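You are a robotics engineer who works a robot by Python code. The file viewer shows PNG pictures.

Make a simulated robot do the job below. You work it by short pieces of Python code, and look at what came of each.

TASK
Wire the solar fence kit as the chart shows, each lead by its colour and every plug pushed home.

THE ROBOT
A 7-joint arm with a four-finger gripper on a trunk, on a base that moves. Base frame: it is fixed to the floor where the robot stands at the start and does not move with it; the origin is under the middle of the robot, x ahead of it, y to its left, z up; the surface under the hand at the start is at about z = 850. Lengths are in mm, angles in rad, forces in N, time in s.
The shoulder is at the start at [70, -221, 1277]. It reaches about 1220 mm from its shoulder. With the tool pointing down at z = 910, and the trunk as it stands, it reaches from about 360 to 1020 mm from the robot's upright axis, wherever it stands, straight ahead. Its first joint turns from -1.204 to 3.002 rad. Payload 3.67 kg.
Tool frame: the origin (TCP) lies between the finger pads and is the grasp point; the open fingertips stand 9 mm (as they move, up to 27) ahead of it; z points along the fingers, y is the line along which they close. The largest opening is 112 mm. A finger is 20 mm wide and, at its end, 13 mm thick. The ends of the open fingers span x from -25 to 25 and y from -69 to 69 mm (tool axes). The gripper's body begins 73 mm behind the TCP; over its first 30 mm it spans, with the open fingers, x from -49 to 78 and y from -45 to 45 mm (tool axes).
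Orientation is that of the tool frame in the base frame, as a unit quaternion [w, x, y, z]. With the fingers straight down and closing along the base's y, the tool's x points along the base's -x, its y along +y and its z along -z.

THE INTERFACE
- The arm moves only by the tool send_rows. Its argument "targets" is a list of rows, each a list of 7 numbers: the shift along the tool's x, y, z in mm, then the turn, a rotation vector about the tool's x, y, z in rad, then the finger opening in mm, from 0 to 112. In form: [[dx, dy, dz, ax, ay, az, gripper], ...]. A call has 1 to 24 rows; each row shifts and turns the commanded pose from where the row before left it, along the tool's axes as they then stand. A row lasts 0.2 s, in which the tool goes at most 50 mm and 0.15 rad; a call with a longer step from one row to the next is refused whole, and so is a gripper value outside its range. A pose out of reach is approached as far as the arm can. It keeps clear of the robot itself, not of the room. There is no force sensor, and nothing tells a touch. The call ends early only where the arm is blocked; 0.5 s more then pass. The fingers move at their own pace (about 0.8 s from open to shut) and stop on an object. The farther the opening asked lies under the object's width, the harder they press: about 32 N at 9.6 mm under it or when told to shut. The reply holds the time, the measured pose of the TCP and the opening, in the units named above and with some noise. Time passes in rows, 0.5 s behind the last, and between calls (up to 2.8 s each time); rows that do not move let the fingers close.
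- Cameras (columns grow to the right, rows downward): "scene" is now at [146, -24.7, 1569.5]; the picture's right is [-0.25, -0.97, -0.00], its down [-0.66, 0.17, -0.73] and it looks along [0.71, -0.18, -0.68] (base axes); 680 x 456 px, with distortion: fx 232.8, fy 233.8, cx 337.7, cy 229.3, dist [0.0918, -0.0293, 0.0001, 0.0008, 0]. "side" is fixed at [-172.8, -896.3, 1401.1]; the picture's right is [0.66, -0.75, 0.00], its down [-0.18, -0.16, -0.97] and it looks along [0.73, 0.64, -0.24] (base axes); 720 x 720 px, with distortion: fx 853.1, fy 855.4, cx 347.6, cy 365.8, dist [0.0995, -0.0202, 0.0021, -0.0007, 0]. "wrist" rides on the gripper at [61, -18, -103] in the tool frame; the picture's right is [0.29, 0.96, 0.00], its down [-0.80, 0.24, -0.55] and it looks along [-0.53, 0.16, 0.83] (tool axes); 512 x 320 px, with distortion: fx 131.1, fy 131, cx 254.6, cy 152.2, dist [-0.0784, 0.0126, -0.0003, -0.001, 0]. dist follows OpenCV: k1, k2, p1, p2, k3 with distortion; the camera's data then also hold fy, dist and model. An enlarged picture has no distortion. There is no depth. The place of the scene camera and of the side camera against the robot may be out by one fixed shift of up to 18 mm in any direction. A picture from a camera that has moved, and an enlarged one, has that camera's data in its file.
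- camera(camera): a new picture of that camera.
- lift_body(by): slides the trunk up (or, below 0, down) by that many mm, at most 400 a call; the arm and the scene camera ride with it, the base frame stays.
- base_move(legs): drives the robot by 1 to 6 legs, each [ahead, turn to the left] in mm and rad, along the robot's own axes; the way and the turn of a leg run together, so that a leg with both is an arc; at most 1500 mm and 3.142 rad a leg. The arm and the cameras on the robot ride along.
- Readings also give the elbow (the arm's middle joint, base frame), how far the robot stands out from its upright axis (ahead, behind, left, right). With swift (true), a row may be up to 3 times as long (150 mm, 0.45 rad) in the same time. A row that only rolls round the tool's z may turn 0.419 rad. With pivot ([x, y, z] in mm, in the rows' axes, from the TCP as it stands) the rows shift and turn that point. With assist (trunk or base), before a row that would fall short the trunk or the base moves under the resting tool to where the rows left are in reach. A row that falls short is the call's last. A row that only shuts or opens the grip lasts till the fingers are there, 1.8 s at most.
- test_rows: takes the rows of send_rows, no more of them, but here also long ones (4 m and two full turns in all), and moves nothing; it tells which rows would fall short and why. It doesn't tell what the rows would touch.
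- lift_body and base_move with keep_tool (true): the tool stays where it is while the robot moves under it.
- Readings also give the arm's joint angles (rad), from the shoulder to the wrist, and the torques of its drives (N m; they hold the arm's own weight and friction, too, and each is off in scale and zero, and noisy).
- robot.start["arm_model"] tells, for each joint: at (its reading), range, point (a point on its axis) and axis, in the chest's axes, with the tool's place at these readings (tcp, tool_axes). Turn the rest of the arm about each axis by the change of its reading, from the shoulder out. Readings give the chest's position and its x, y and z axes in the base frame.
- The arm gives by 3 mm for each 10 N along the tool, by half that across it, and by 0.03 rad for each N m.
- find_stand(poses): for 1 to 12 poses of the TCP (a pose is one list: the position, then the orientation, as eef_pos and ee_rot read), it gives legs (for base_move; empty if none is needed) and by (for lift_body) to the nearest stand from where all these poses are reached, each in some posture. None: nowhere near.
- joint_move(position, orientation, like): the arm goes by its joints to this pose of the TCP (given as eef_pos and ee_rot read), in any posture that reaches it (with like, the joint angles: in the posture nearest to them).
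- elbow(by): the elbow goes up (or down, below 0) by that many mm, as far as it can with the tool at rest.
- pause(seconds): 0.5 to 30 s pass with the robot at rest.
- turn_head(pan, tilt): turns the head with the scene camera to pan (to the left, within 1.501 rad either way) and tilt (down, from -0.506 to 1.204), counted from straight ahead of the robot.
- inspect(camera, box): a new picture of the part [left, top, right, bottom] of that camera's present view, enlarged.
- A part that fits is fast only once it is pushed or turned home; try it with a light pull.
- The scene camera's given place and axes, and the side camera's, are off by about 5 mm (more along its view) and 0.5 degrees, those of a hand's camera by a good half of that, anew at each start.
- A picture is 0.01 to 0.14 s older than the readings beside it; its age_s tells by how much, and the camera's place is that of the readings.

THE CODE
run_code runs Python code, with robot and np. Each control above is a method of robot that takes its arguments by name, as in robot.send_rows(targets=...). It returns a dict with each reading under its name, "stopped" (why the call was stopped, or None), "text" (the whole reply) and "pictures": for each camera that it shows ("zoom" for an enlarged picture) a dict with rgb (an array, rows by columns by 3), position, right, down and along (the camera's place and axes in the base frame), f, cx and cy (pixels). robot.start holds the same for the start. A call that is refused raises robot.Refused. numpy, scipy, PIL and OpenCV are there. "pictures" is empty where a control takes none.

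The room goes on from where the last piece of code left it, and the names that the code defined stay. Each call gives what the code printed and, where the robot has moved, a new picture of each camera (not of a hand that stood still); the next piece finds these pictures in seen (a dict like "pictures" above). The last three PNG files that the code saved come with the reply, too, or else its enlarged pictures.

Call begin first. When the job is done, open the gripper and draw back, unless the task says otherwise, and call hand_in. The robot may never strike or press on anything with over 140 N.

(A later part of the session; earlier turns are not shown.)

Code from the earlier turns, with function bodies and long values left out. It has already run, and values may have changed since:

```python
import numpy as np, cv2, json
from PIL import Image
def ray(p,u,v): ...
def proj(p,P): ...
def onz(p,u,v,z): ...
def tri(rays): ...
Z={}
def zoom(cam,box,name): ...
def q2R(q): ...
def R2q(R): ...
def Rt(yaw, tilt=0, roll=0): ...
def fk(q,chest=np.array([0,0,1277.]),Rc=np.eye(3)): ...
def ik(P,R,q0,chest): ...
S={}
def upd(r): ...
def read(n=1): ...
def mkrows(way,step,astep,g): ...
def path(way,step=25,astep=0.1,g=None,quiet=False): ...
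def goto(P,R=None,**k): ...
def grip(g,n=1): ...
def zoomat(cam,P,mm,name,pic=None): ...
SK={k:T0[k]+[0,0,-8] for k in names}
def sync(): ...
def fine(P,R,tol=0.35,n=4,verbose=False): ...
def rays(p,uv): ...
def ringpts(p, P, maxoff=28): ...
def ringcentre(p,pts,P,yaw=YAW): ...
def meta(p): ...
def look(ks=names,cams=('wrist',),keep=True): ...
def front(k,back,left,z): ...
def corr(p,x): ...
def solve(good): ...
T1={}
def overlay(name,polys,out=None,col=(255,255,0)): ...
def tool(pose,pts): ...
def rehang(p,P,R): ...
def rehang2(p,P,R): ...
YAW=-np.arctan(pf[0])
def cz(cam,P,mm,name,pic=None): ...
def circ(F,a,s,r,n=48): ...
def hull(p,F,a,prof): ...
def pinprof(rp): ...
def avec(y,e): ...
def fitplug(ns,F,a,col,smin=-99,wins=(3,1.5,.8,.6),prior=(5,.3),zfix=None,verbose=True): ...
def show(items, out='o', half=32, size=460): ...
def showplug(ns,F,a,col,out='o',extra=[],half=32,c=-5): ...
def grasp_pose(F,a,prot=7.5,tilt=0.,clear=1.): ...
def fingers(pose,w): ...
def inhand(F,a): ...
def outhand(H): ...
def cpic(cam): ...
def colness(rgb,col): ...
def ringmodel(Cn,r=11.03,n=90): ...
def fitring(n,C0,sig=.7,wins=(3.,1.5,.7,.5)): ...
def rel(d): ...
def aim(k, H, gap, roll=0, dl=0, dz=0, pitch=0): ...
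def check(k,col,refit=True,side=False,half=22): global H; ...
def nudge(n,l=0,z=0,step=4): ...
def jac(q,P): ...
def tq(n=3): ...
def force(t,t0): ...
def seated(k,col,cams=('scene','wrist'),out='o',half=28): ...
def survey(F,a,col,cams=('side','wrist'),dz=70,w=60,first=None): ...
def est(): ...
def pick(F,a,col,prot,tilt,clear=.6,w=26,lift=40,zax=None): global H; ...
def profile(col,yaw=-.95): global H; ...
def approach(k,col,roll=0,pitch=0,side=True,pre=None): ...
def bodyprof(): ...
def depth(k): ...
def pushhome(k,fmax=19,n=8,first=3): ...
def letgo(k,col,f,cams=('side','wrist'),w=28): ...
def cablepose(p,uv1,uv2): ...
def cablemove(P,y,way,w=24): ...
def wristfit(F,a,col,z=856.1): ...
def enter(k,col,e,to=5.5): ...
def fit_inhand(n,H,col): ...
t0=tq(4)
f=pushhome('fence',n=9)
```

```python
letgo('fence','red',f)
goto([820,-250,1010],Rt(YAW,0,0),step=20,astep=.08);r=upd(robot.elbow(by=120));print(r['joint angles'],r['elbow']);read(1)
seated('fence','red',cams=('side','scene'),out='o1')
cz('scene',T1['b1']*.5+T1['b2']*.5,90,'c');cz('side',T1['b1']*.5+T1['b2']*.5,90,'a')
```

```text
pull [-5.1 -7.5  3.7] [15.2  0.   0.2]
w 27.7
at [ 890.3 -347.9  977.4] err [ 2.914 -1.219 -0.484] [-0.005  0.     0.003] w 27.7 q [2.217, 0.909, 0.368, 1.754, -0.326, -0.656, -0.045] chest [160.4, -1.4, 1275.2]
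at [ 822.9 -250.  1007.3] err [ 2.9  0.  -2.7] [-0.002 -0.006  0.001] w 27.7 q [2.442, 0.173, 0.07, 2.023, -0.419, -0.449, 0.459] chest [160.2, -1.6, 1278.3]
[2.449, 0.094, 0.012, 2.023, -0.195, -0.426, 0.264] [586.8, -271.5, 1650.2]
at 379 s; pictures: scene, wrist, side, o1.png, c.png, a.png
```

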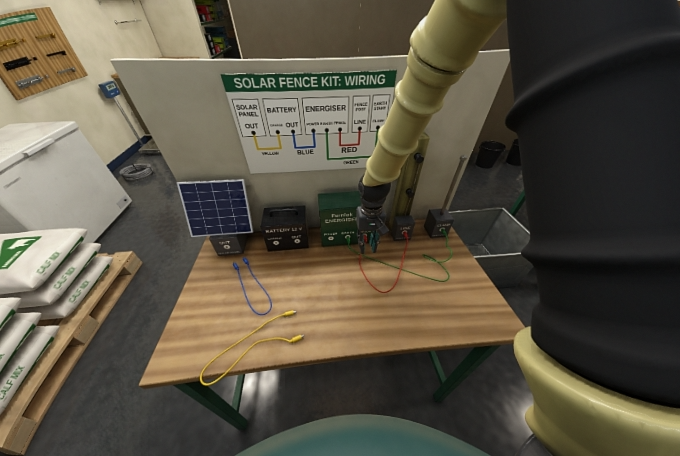

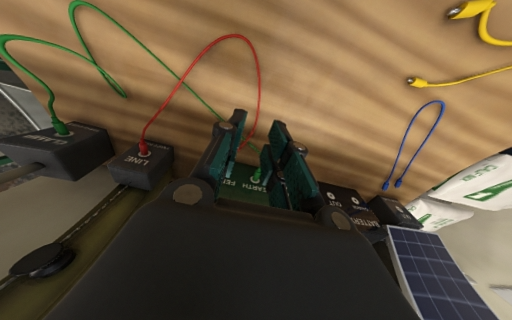

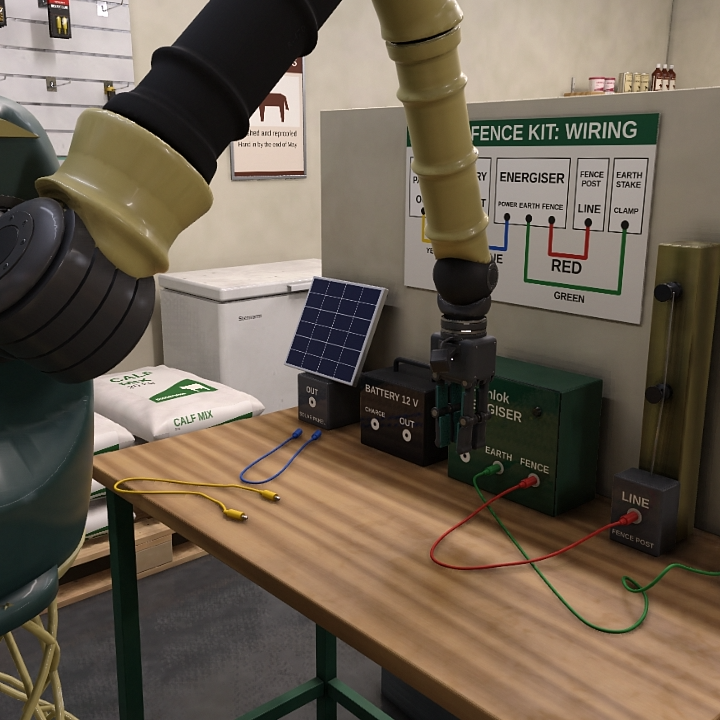

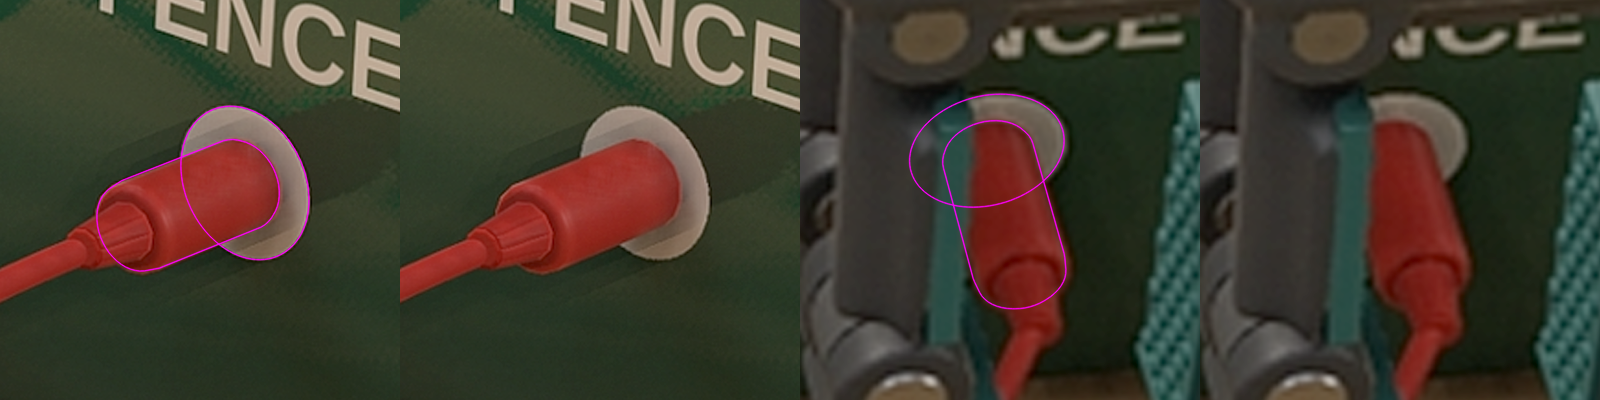

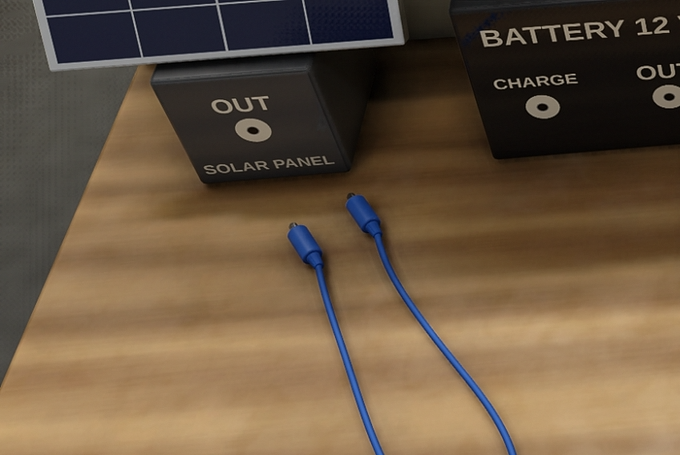

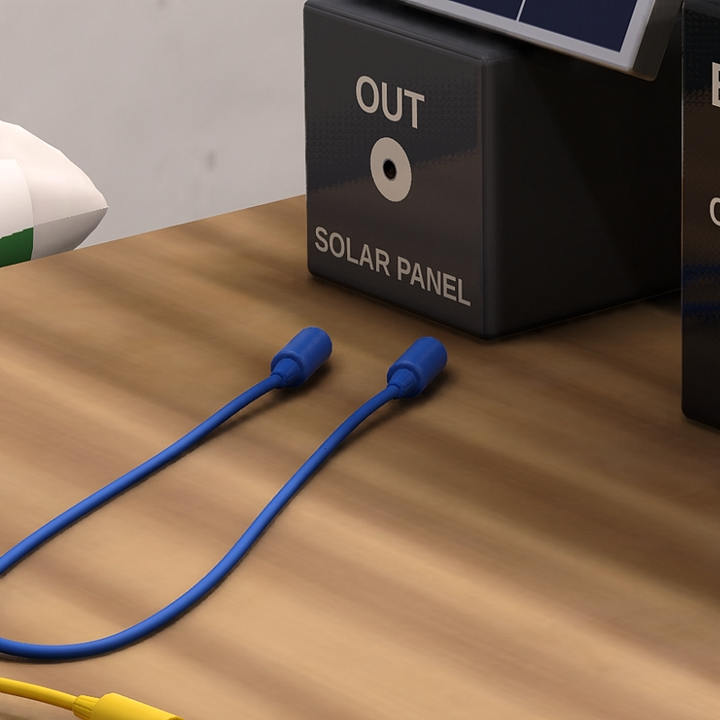

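```python
p=Z['c'];tip=onz(p,352,194,857);tail=onz(p,375,233,857);print(tip,tail,np.linalg.norm(tip-tail))
tipb1=onz(p,293,224,857);tailb1=onz(p,318,264,857);print(tipb1,tailb1)
a=tip-tail;a/=np.linalg.norm(a);F=tip-14*a
F,a=survey(F-0*a,a,'blue',w=40,dz=75,first=[(np.array([880,100,1000.]),Rt(.2))])
```

```text
[1005.243  196.845  857.   ] [966.832 180.979 857.   ] 41.55871282615301
[988.158 233.382 857.   ] [949.765 215.6   857.   ]
at [968.6 182.  927.7] err [-0.597  0.044 -4.3  ] [-0.007  0.005  0.001] w 39.4 q [2.004, -0.274, 0.485, 1.251, -0.466, -0.822, 0.387] chest [159.9, 0.0, 1277.7]
fit F [997.98 195.47 856.01] yaw,el [0.437 0.025] grow -0.16 n {'a': 58, 'b': 83} med 0.05
fit F [997.98 195.47 856.02] yaw,el [0.437 0.026] grow -0.16 n {'a': 57, 'b': 83} med 0.05
at 384 s; pictures: scene, wrist, side, a.png, b.png, o.png
```

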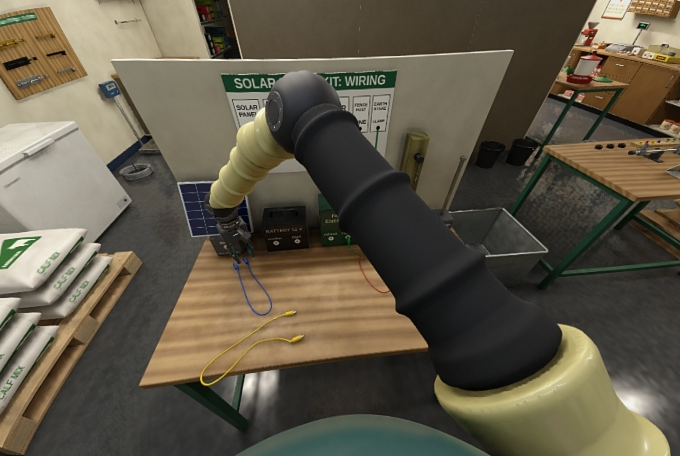

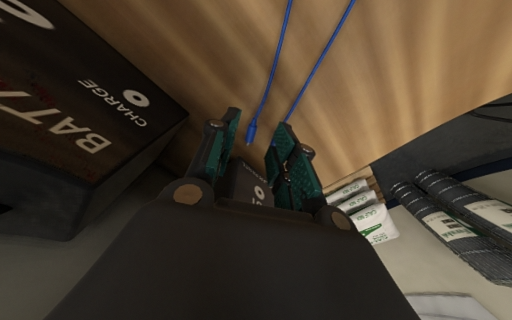

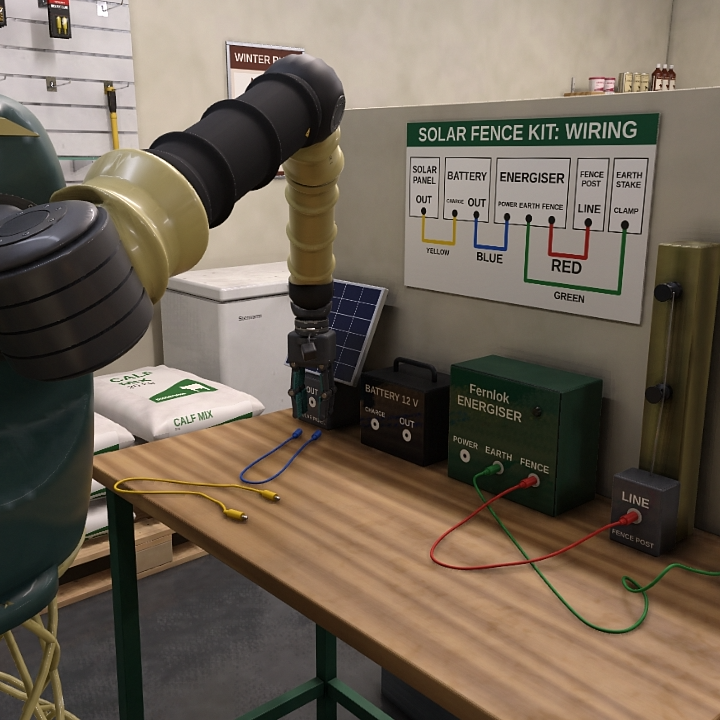

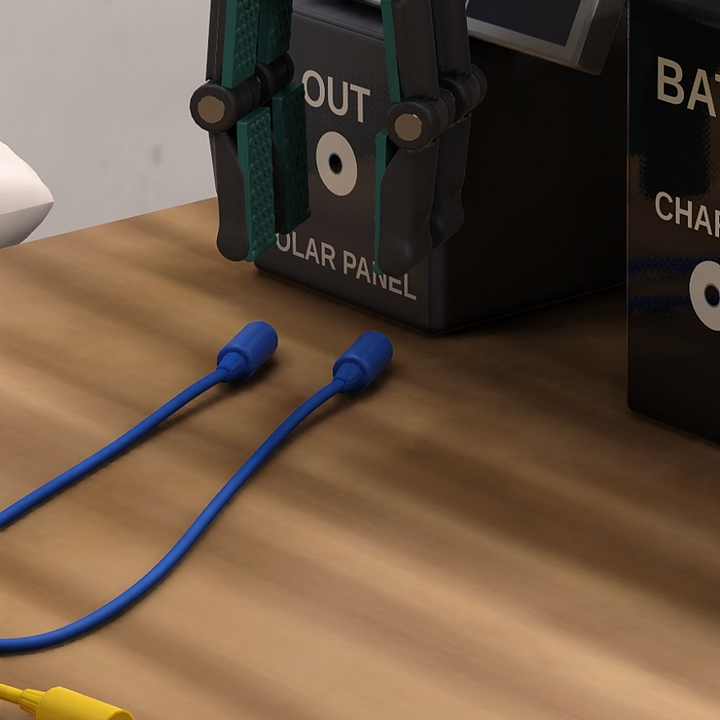

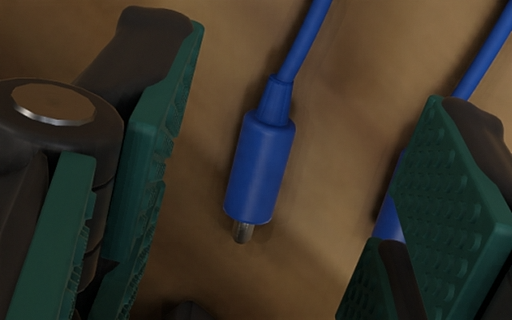

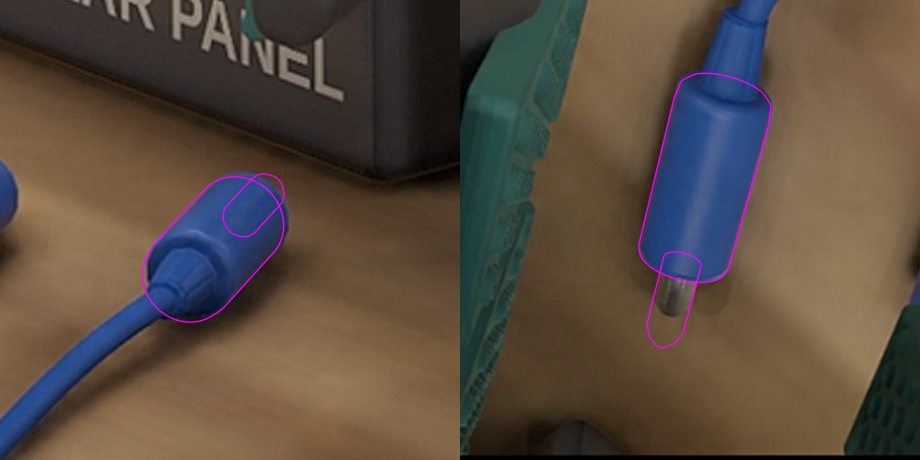

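```python
LP=9.5
def pinprof(rp): return [(0,rp),(LP-.8,rp),(LP,rp-.8)] if LP<12 else [(0,rp),(LP-rp*1.1,rp),(LP-rp*.4,rp*.7),(LP,rp*.3)]
F[2]=856.1;a=avec(.437,0);pick(F,a,'blue',10,.03,w=25,lift=35);Image.open('o.png').save('o1.png')
path([(np.array([915,140,935.]),Rt(.2,.03)),(np.array([880,-20,950.]),Rt(-.8,.03))],step=15,astep=.08)
H1=profile('blue')
```

```text
fit F [998.11 195.48 855.55] yaw,el [0.449 0.   ] grow -0.28 n {'b': 77} med 0.04
offsets [-0.326 -0.301 -2.477] [-0.604 -0.262 -3.061] visual [ 0.485 -0.185  0.   ]
down err [ 0.125 -1.423  1.364] tq [54.36, 9.4, 6.61, -9.75, 0.07, -0.14, 0.09]
w 16.4
w 12.9
fit F [999.34 195.46 892.06] yaw,el [ 0.44 -0.  ] grow 0.02 n {'b': 31} med 0.07
w 12.9 H [-35.028   0.45   23.577] (array([-35.252,   0.358,  23.577]), array([-1.   , -0.001,  0.03 ]))
at [881.5 -21.  946.8] err [ 1.5 -1.  -3.2] [-0.003 -0.001  0.001] w 12.9 q [2.283, -0.237, 0.204, 1.778, -0.072, -0.466, 1.171] chest [159.8, 0.5, 1276.8]
fit F [906.11 -45.13 925.52] yaw,el [-0.797  0.021] grow 0.01 n {'a': 30, 'b': 37} med 0.07
was (array([-35.252,   0.358,  23.577]), array([-1.   , -0.001,  0.03 ])) now (array([-34.088,   0.497,  22.52 ]), array([-1.   ,  0.003,  0.012]))
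at 395 s; pictures: scene, wrist, side, a.png, b.png, o.png
```

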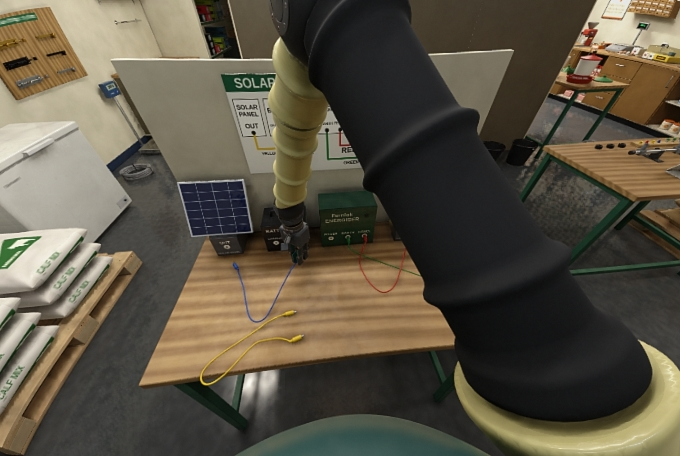

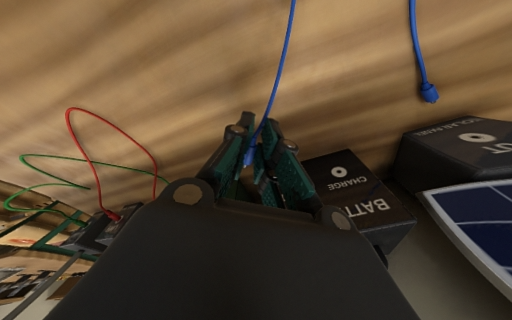

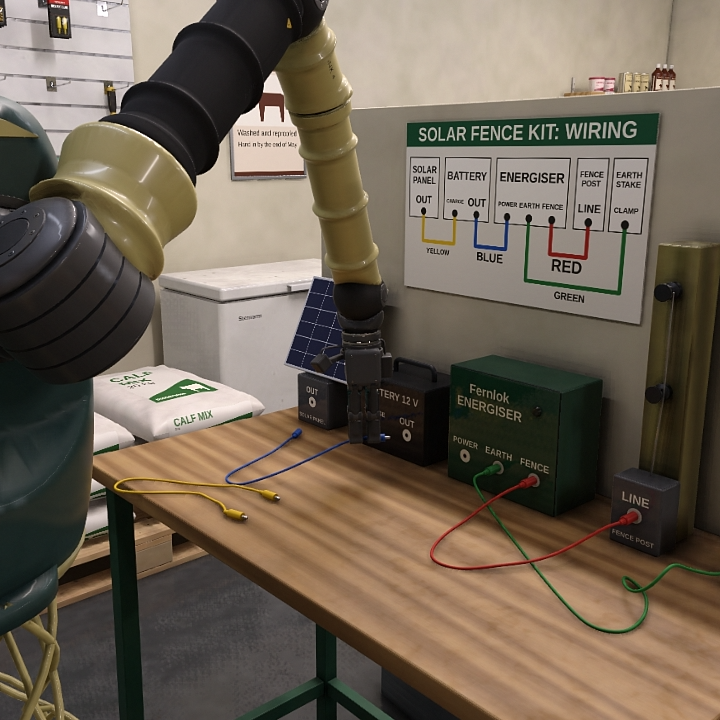

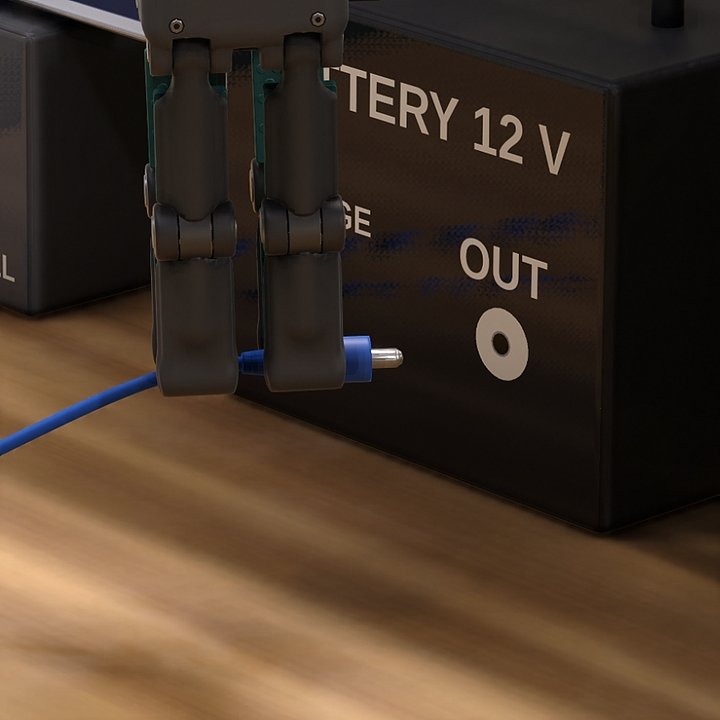

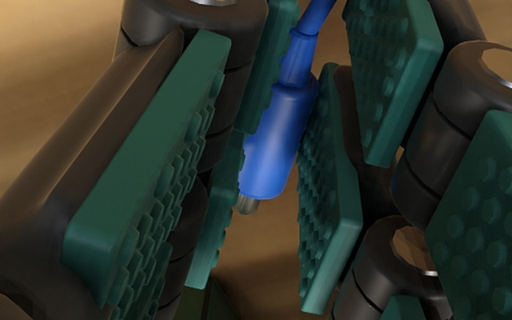

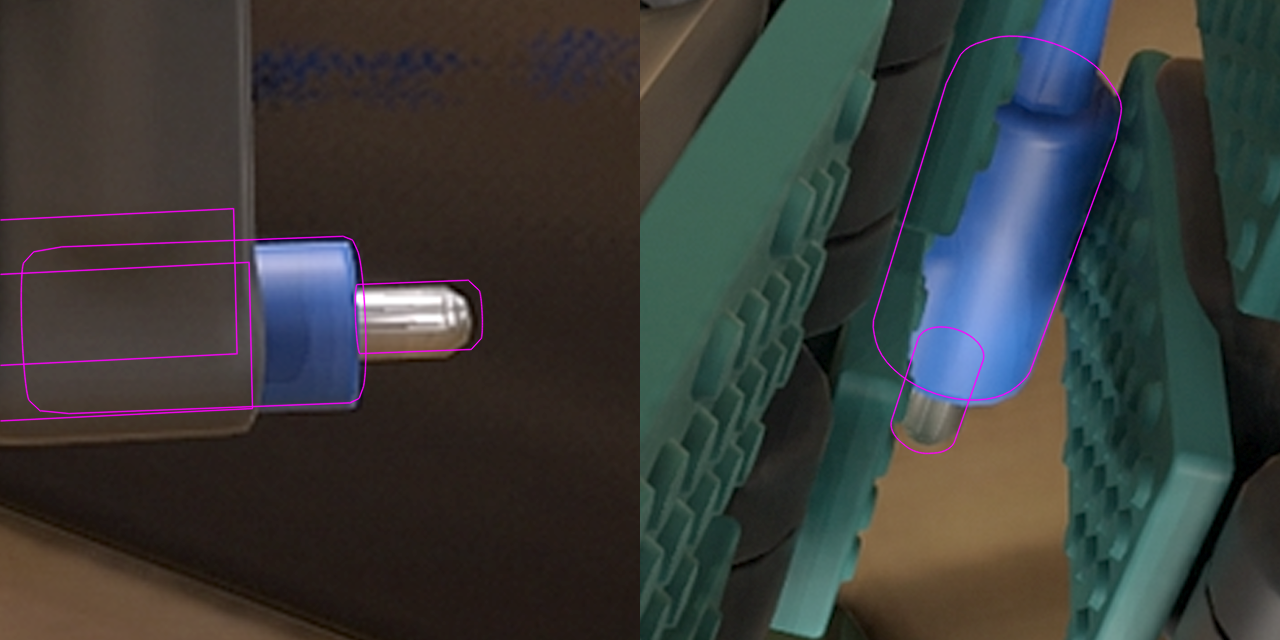

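```python
def pinprof(rp): return [(0,rp),(LP-rp*1.0,rp),(LP-rp*.35,rp*.72),(LP,rp*.35)]
H=(np.array([-34.7,.5,23.]),np.array([-.9996,0,.028]));H=fit_inhand('b',H,'blue');print(H)
ROLL=-.61
pre=[(np.array([860,-70,955.]),Rt(-.4,.03,-.3))]
rows,_=mkrows(pre+[aim('power',H,70,ROLL),aim('power',H,-10,ROLL)],100,.5,0);print(robot.test_rows(targets=rows)['text'])
e=approach('power','blue',roll=ROLL,pre=pre);t0=tq(4)
```

```text
fit F [906.47 -45.55 925.49] yaw,el [-0.798  0.006] grow 0.02 n {'b': 36} med 0.06
(array([-34.965,   0.523,  23.   ]), array([-1.   ,  0.001,  0.027]))
every row is in reach
at [ 913.8 -135.2  916.2] err [-0.679 -0.694 -1.903] [-0.001 -0.003  0.005] w 12.6 q [2.098, -0.199, 0.215, 1.599, -0.843, -0.949, 1.079] chest [160.2, -0.9, 1276.9]
camalt(n,l,z) [0.792 0.812 0.532] ring-SK [-1.006 -1.116  0.661] 52 
TIP-RING (n,l,z) [-23.587   0.722  -2.027] axis [1.    0.005 0.002]
moved [13.831  0.024  3.1  ] S-C [ 1.542  0.004 -0.024] w 12.6 tq [52.88, 6.44, 1.87, -7.96, -0.4, -0.94, 0.12]
camalt(n,l,z) [-0.117 -0.629 -1.068] ring-SK [ 0.262 -0.358  0.932] 50 
TIP-RING (n,l,z) [-11.023  -0.012   0.803] axis [1.    0.005 0.002]
moved [ 7.736  0.279 -2.9  ] S-C [ 2.255  0.275 -2.363] w 12.6 tq [53.07, 7.21, 1.84, -8.47, -0.36, -0.95, 0.09]
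camalt(n,l,z) [0.069 0.205 1.332] ring-SK [ 0.18  -0.357 -0.48 ] 43 
TIP-RING (n,l,z) [-3.205  0.266 -0.686] axis [1.    0.005 0.002]
at 404 s; pictures: scene, wrist, side, b.png, a.png, o.png
```

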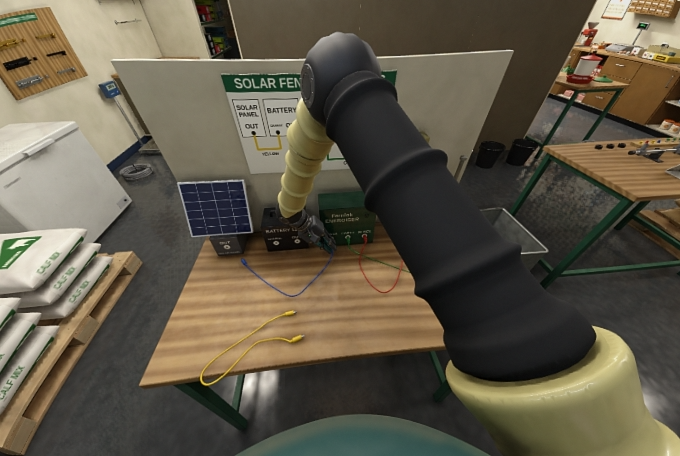

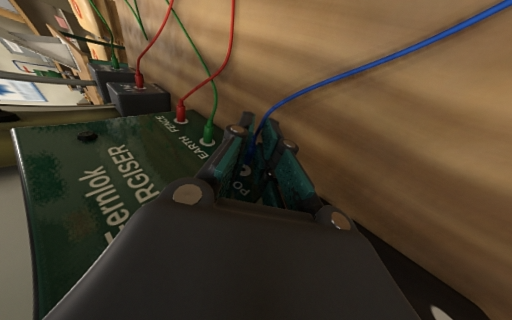

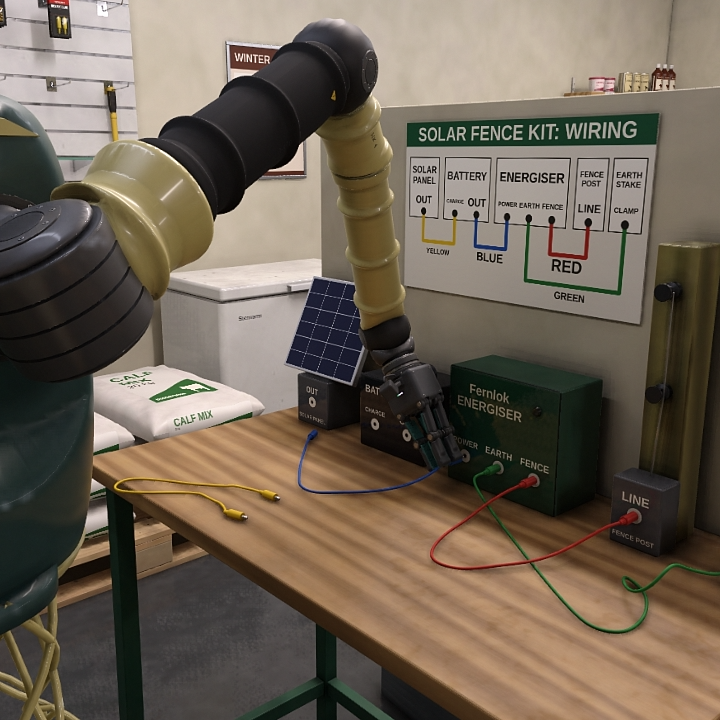

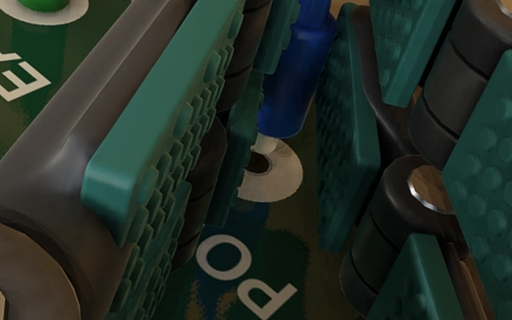

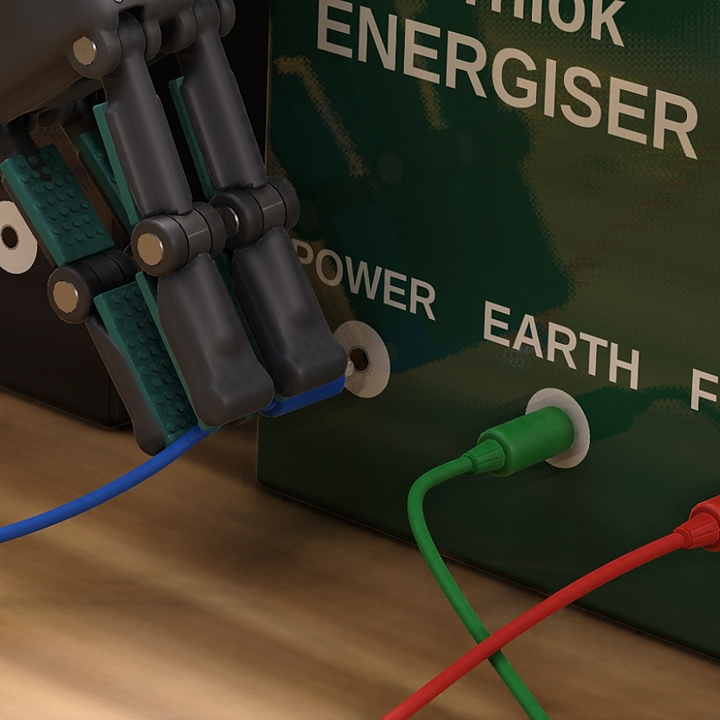

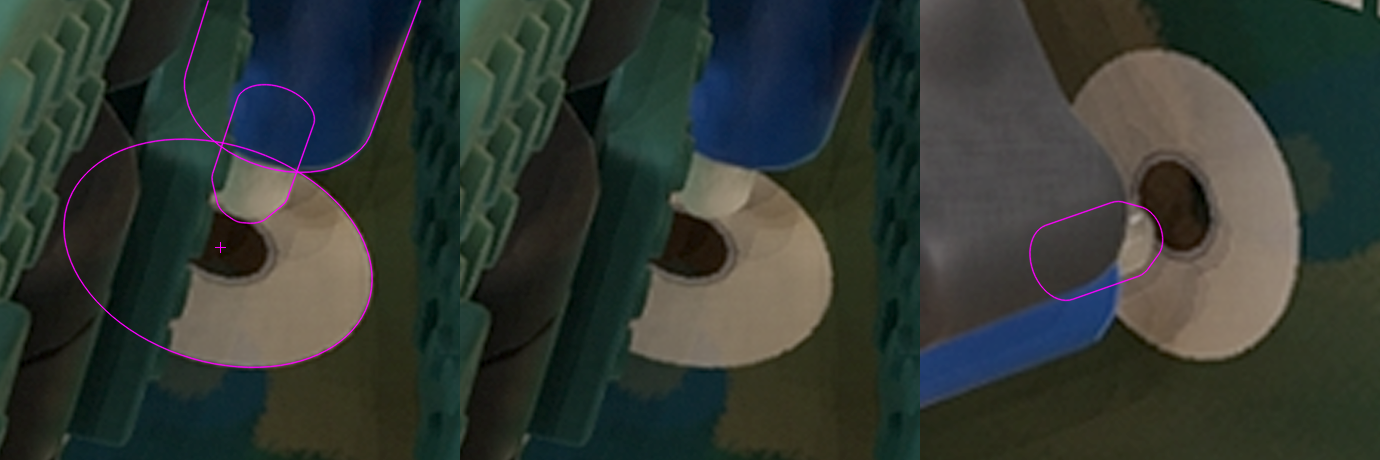

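```python
nudge(2.6,0,.8,step=2);e=check('power','blue',refit=False,half=16,side=True)
```

```text
moved [ 0.975 -0.469  0.9  ] S-C [ 0.63  -0.194 -2.363] w 12.6 tq [53.59, 6.33, 1.74, -8.18, -0.45, -0.99, 0.09]
camalt(n,l,z) [-0.494  1.338  1.932] ring-SK [-0.333 -0.721 -1.115] 41 
TIP-RING (n,l,z) [-1.717  0.161  0.75 ] axis [1.    0.005 0.002]
at 405 s; pictures: scene, wrist, side, b.png, a.png, o.png
```

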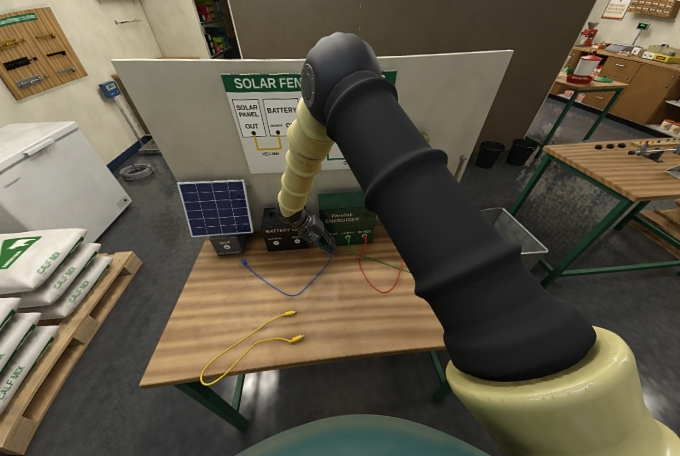

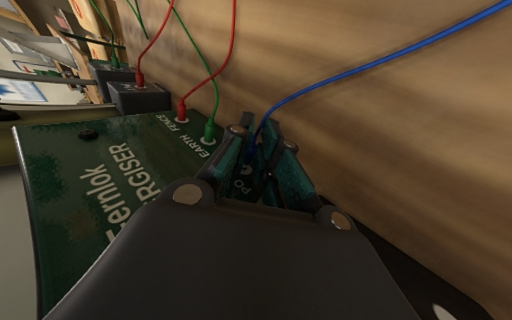

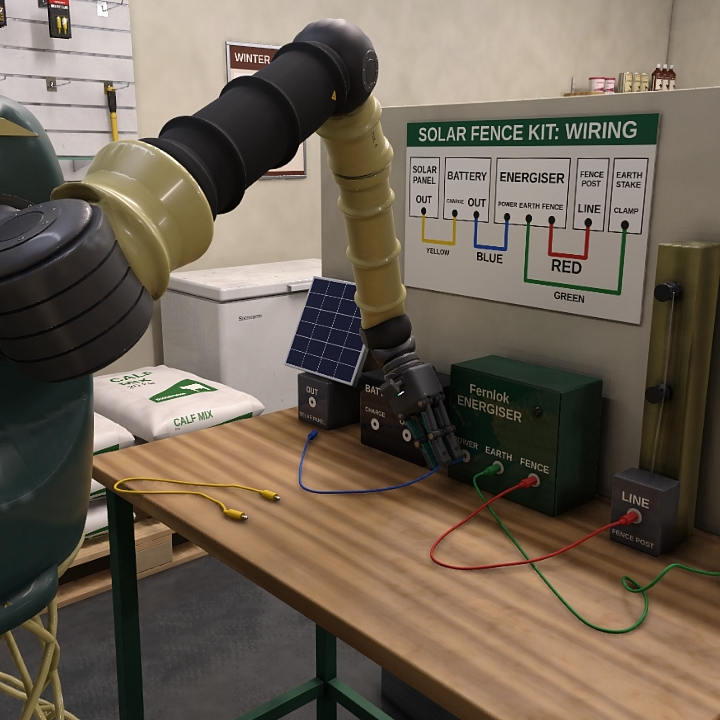

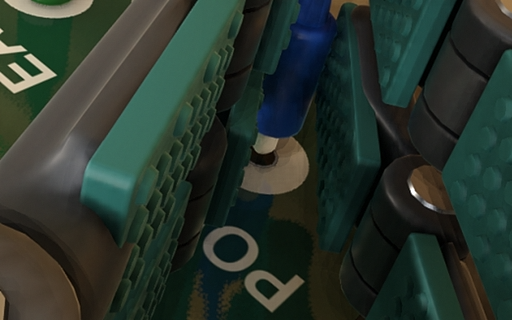

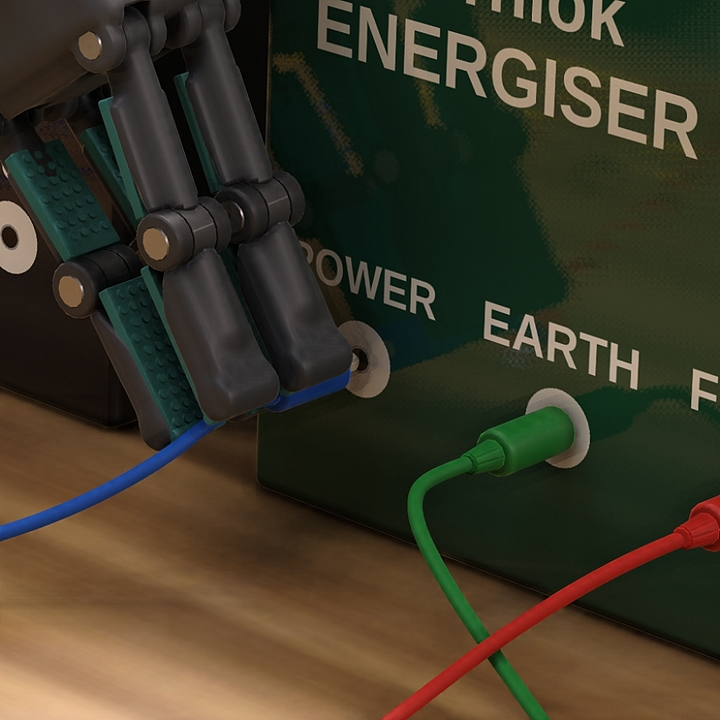

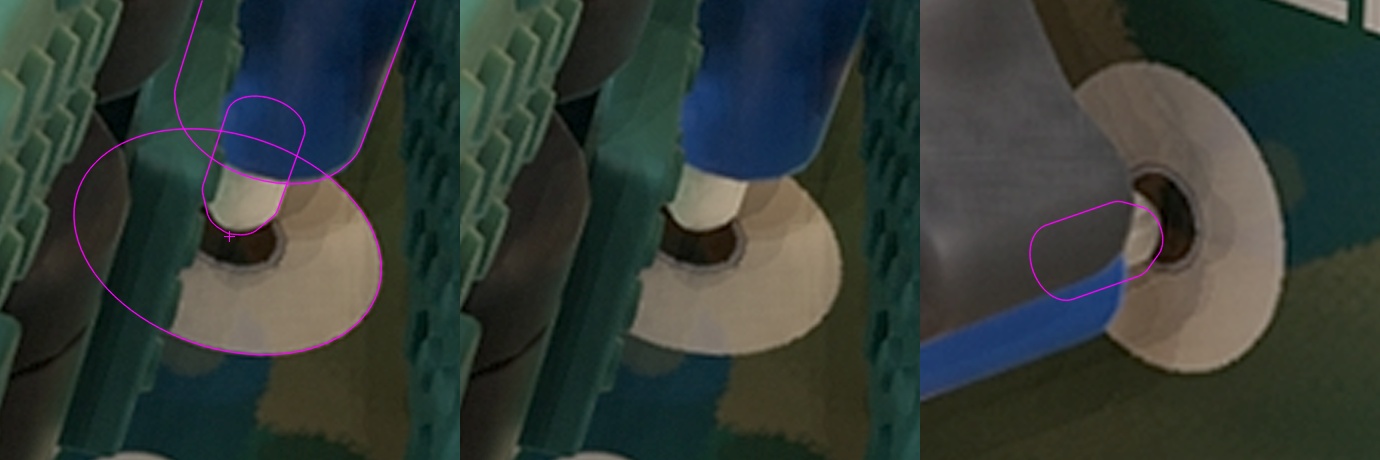

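```python
nudge(4.5,.1,-.1,step=1.2);f=force(tq(3),t0)[0];print(f);e=check('power','blue',refit=False,half=16,side=True);Image.open('o.png').save('o1.png')
if f[0]<6.5:
    f=pushhome('power',n=9,first=2);e=check('power','blue',refit=False,half=16,side=True)
```

```text
moved [3.621 0.105 1.2  ] S-C [-0.249 -0.19  -1.063] w 12.6 tq [55.62, 8.48, 0.24, -8.9, -1.01, -1.48, 0.14]
[ 2.244 -2.686  1.918]
camalt(n,l,z) [-0.785 -0.759 -0.299] ring-SK [-0.252 -0.045  1.065] 38 
TIP-RING (n,l,z) [ 1.77  -0.182 -0.407] axis [ 1.     0.009 -0.004]
depth [ 3.1 -0.1  0.2] F [ 4.3 -1.  -0.9] res [ 0.2 -0.   0.4  0.4 -0.1  0.   0. ] 12.6
depth [ 4.9 -0.6 -0.9] F [ 7.6 -0.5 -1.1] res [ 0.4 -0.4  0.2  0.5 -0.1  0.   0.1] 12.6
depth [4.5 0.2 0.6] F [10.5 -0.9  0.3] res [ 0.1 -0.3  0.2  0.3 -0.   0.   0.1] 12.6
depth [ 8.9 -0.4 -0.1] F [ 8.6 -0.7  0.9] res [ 0.   0.1  0.6  0.5 -0.1  0.   0.1] 12.6
depth [10.  -0.2 -0. ] F [ 9.   1.6 -1.3] res [ 0.1  0.1 -0.  -0.   0.   0.   0.1] 12.6
depth [ 9.4 -0.2  0.4] F [14.1  1.   0.5] res [ 0.2  0.   0.6  0.5 -0.1  0.   0. ] 12.6
depth [9.9 0.4 0.2] F [19.8 -1.3  1. ] res [ 0.3 -0.2  0.5  0.6 -0.1  0.  -0. ] 12.6
camalt(n,l,z) [-0.023  0.387  0.318] ring-SK [ 0.284 -0.199 -0.283] 11 
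TIP-RING (n,l,z) [9.599 0.453 0.317] axis [ 1.    -0.    -0.013]
at 417 s; pictures: scene, wrist, side, b.png, a.png, o.png
```

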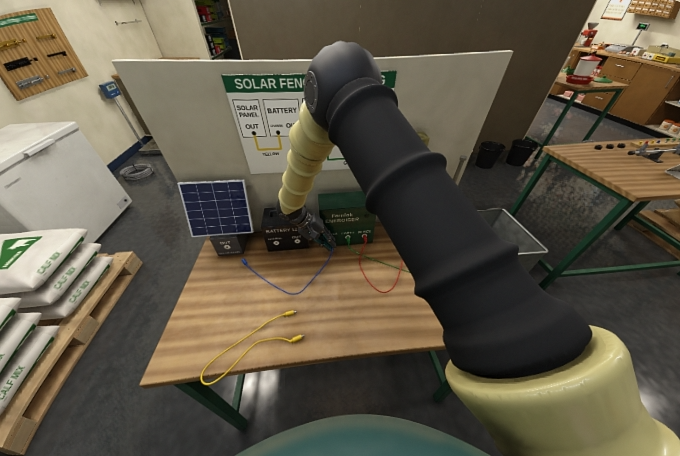

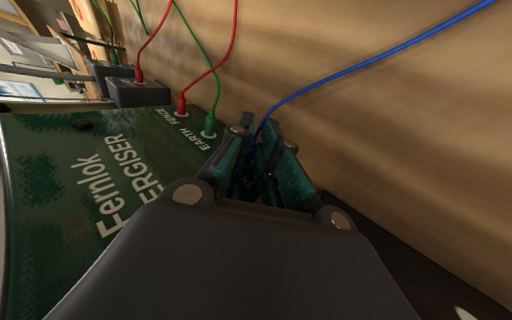

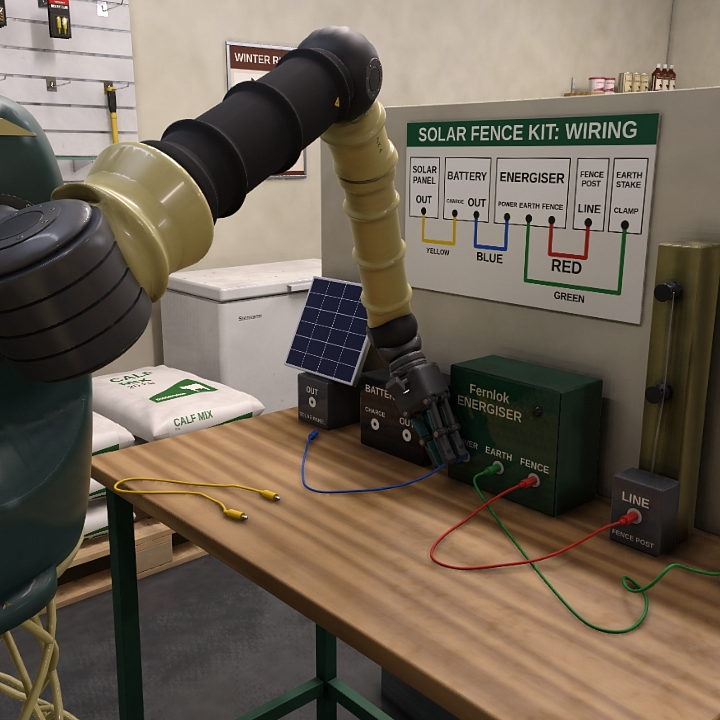

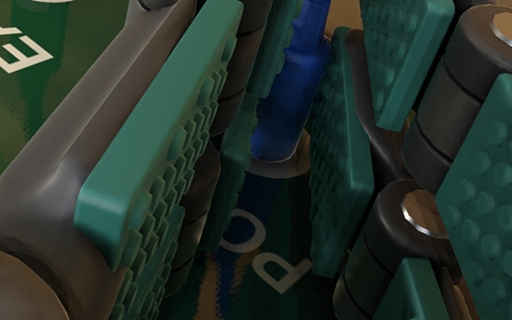

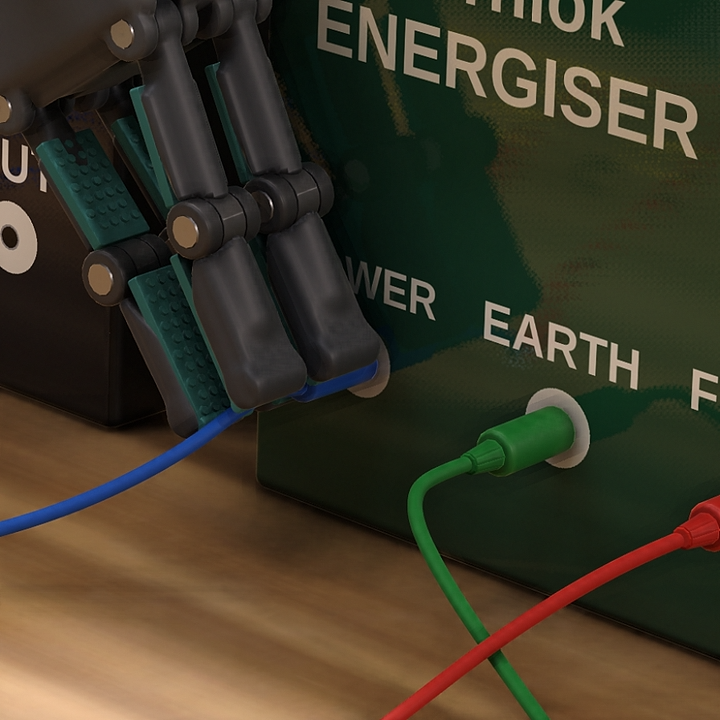

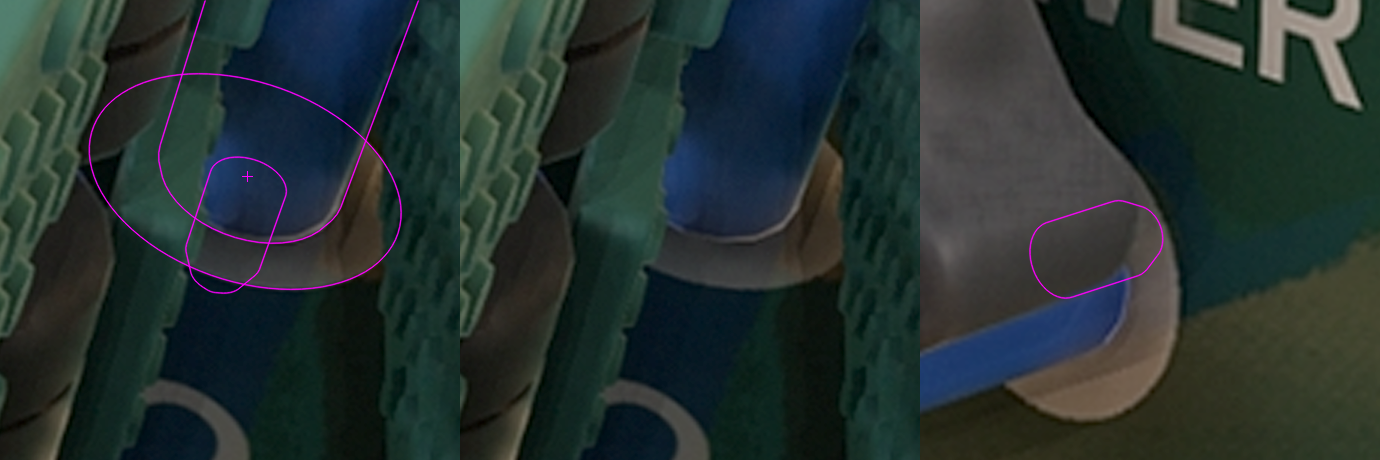

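```python
letgo('power','blue',f)
goto([870,-60,1010],Rt(YAW,0,0),step=20,astep=.08);read(1)
sc_=cpic('side');A=onz(sc_,313,436,856);print(A);cz('scene',A,90,'c');cz('side',A,80,'a')
```

```text
pull [-4.4 -1.2  3.4] [ 9.7  0.2 -0.4]
w 27.6
at [921.9 -95.1 978.7] err [ 1.93  -2.721 -2.313] [ 0.001 -0.002  0.   ] w 27.6 q [2.178, -0.204, 0.286, 1.578, -0.792, -1.054, 1.044] chest [159.2, -0.9, 1277.0]
at [ 871.1  -59.4 1009.4] err [ 1.1  0.6 -0.6] [-0.    -0.004  0.003] w 27.6 q [2.288, 0.138, 0.457, 1.843, -0.74, -0.661, 0.976] chest [159.6, -1.0, 1275.2]
[978.747 191.211 856.   ]
at 426 s; pictures: scene, wrist, side, o.png, c.png, a.png
```

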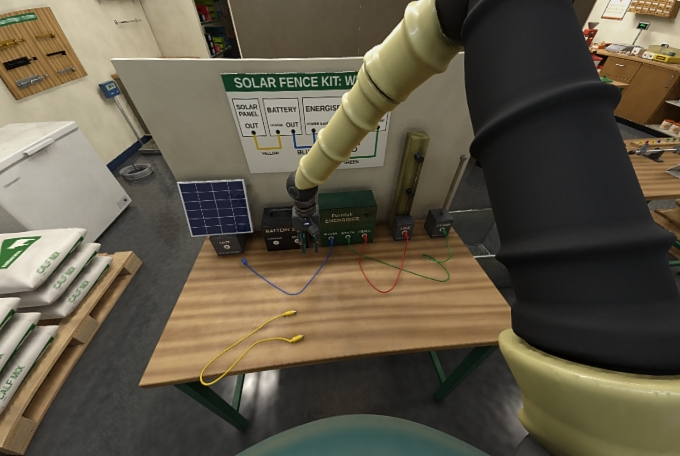

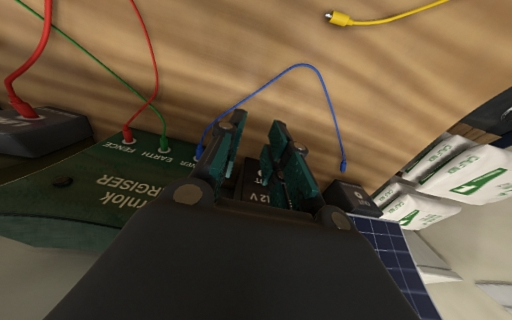

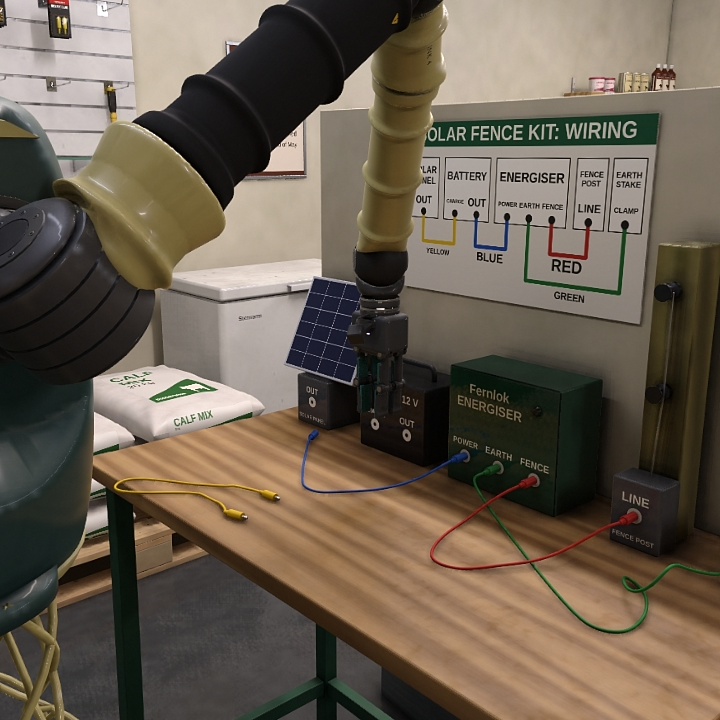

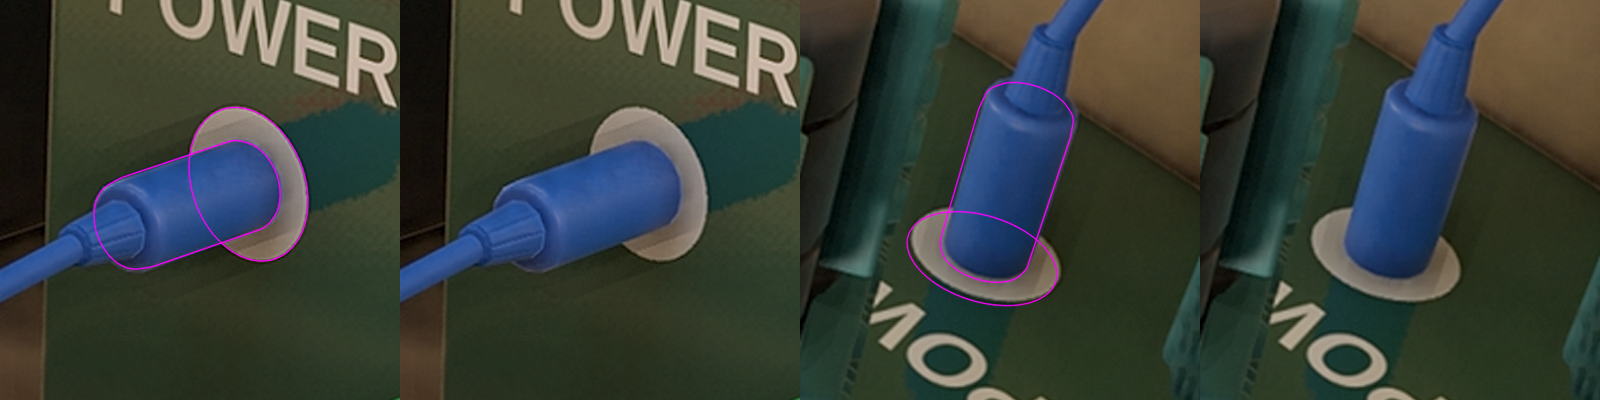

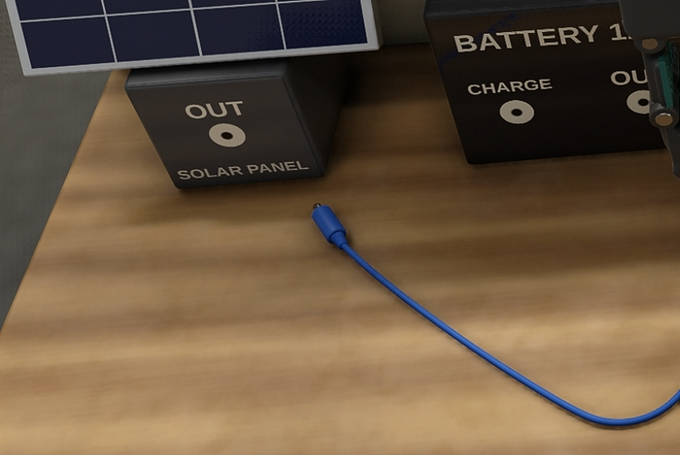

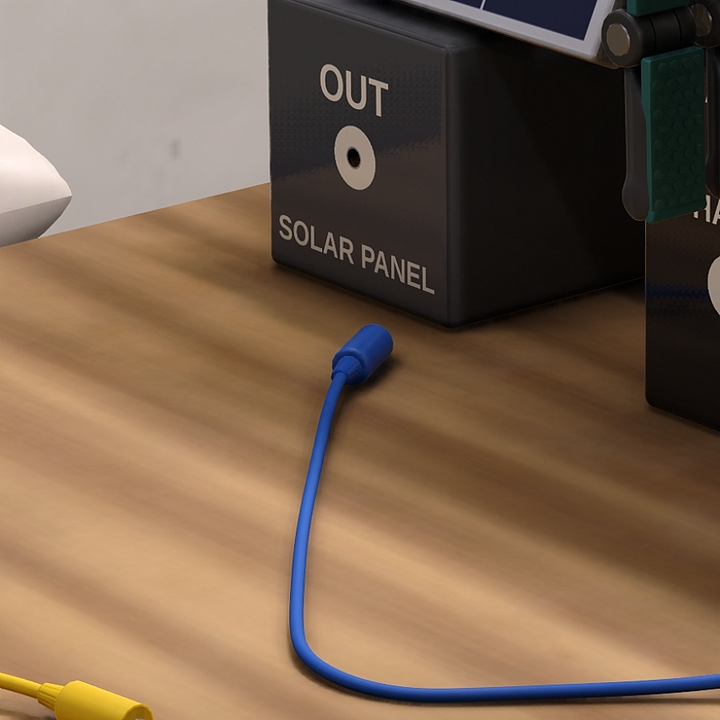

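```python
p=Z['c'];tip=onz(p,317,204,857);tail=onz(p,344,245,857);a=tip-tail;a/=np.linalg.norm(a);F=tail+36*a;print(F,a)
F,a=survey(F,a,'blue',w=40,dz=75,first=[(np.array([890,110,1000.]),Rt(.2))])
```

```text
[994.657 198.99  857.   ] [ 0.91   0.415 -0.   ]
at [972.8 189.7 930.4] err [ 0.887  1.088 -1.6  ] [-0.002  0.002  0.001] w 39.5 q [1.913, -0.155, 0.702, 1.234, -0.794, -0.93, 0.524] chest [160.0, -0.1, 1274.6]
fit F [996.17 201.23 856.02] yaw,el [0.429 0.029] grow -0.13 n {'a': 58, 'b': 84} med 0.05
fit F [996.17 201.23 856.01] yaw,el [0.429 0.029] grow -0.13 n {'a': 58, 'b': 84} med 0.04
at 429 s; pictures: scene, wrist, side, a.png, b.png, o.png
```

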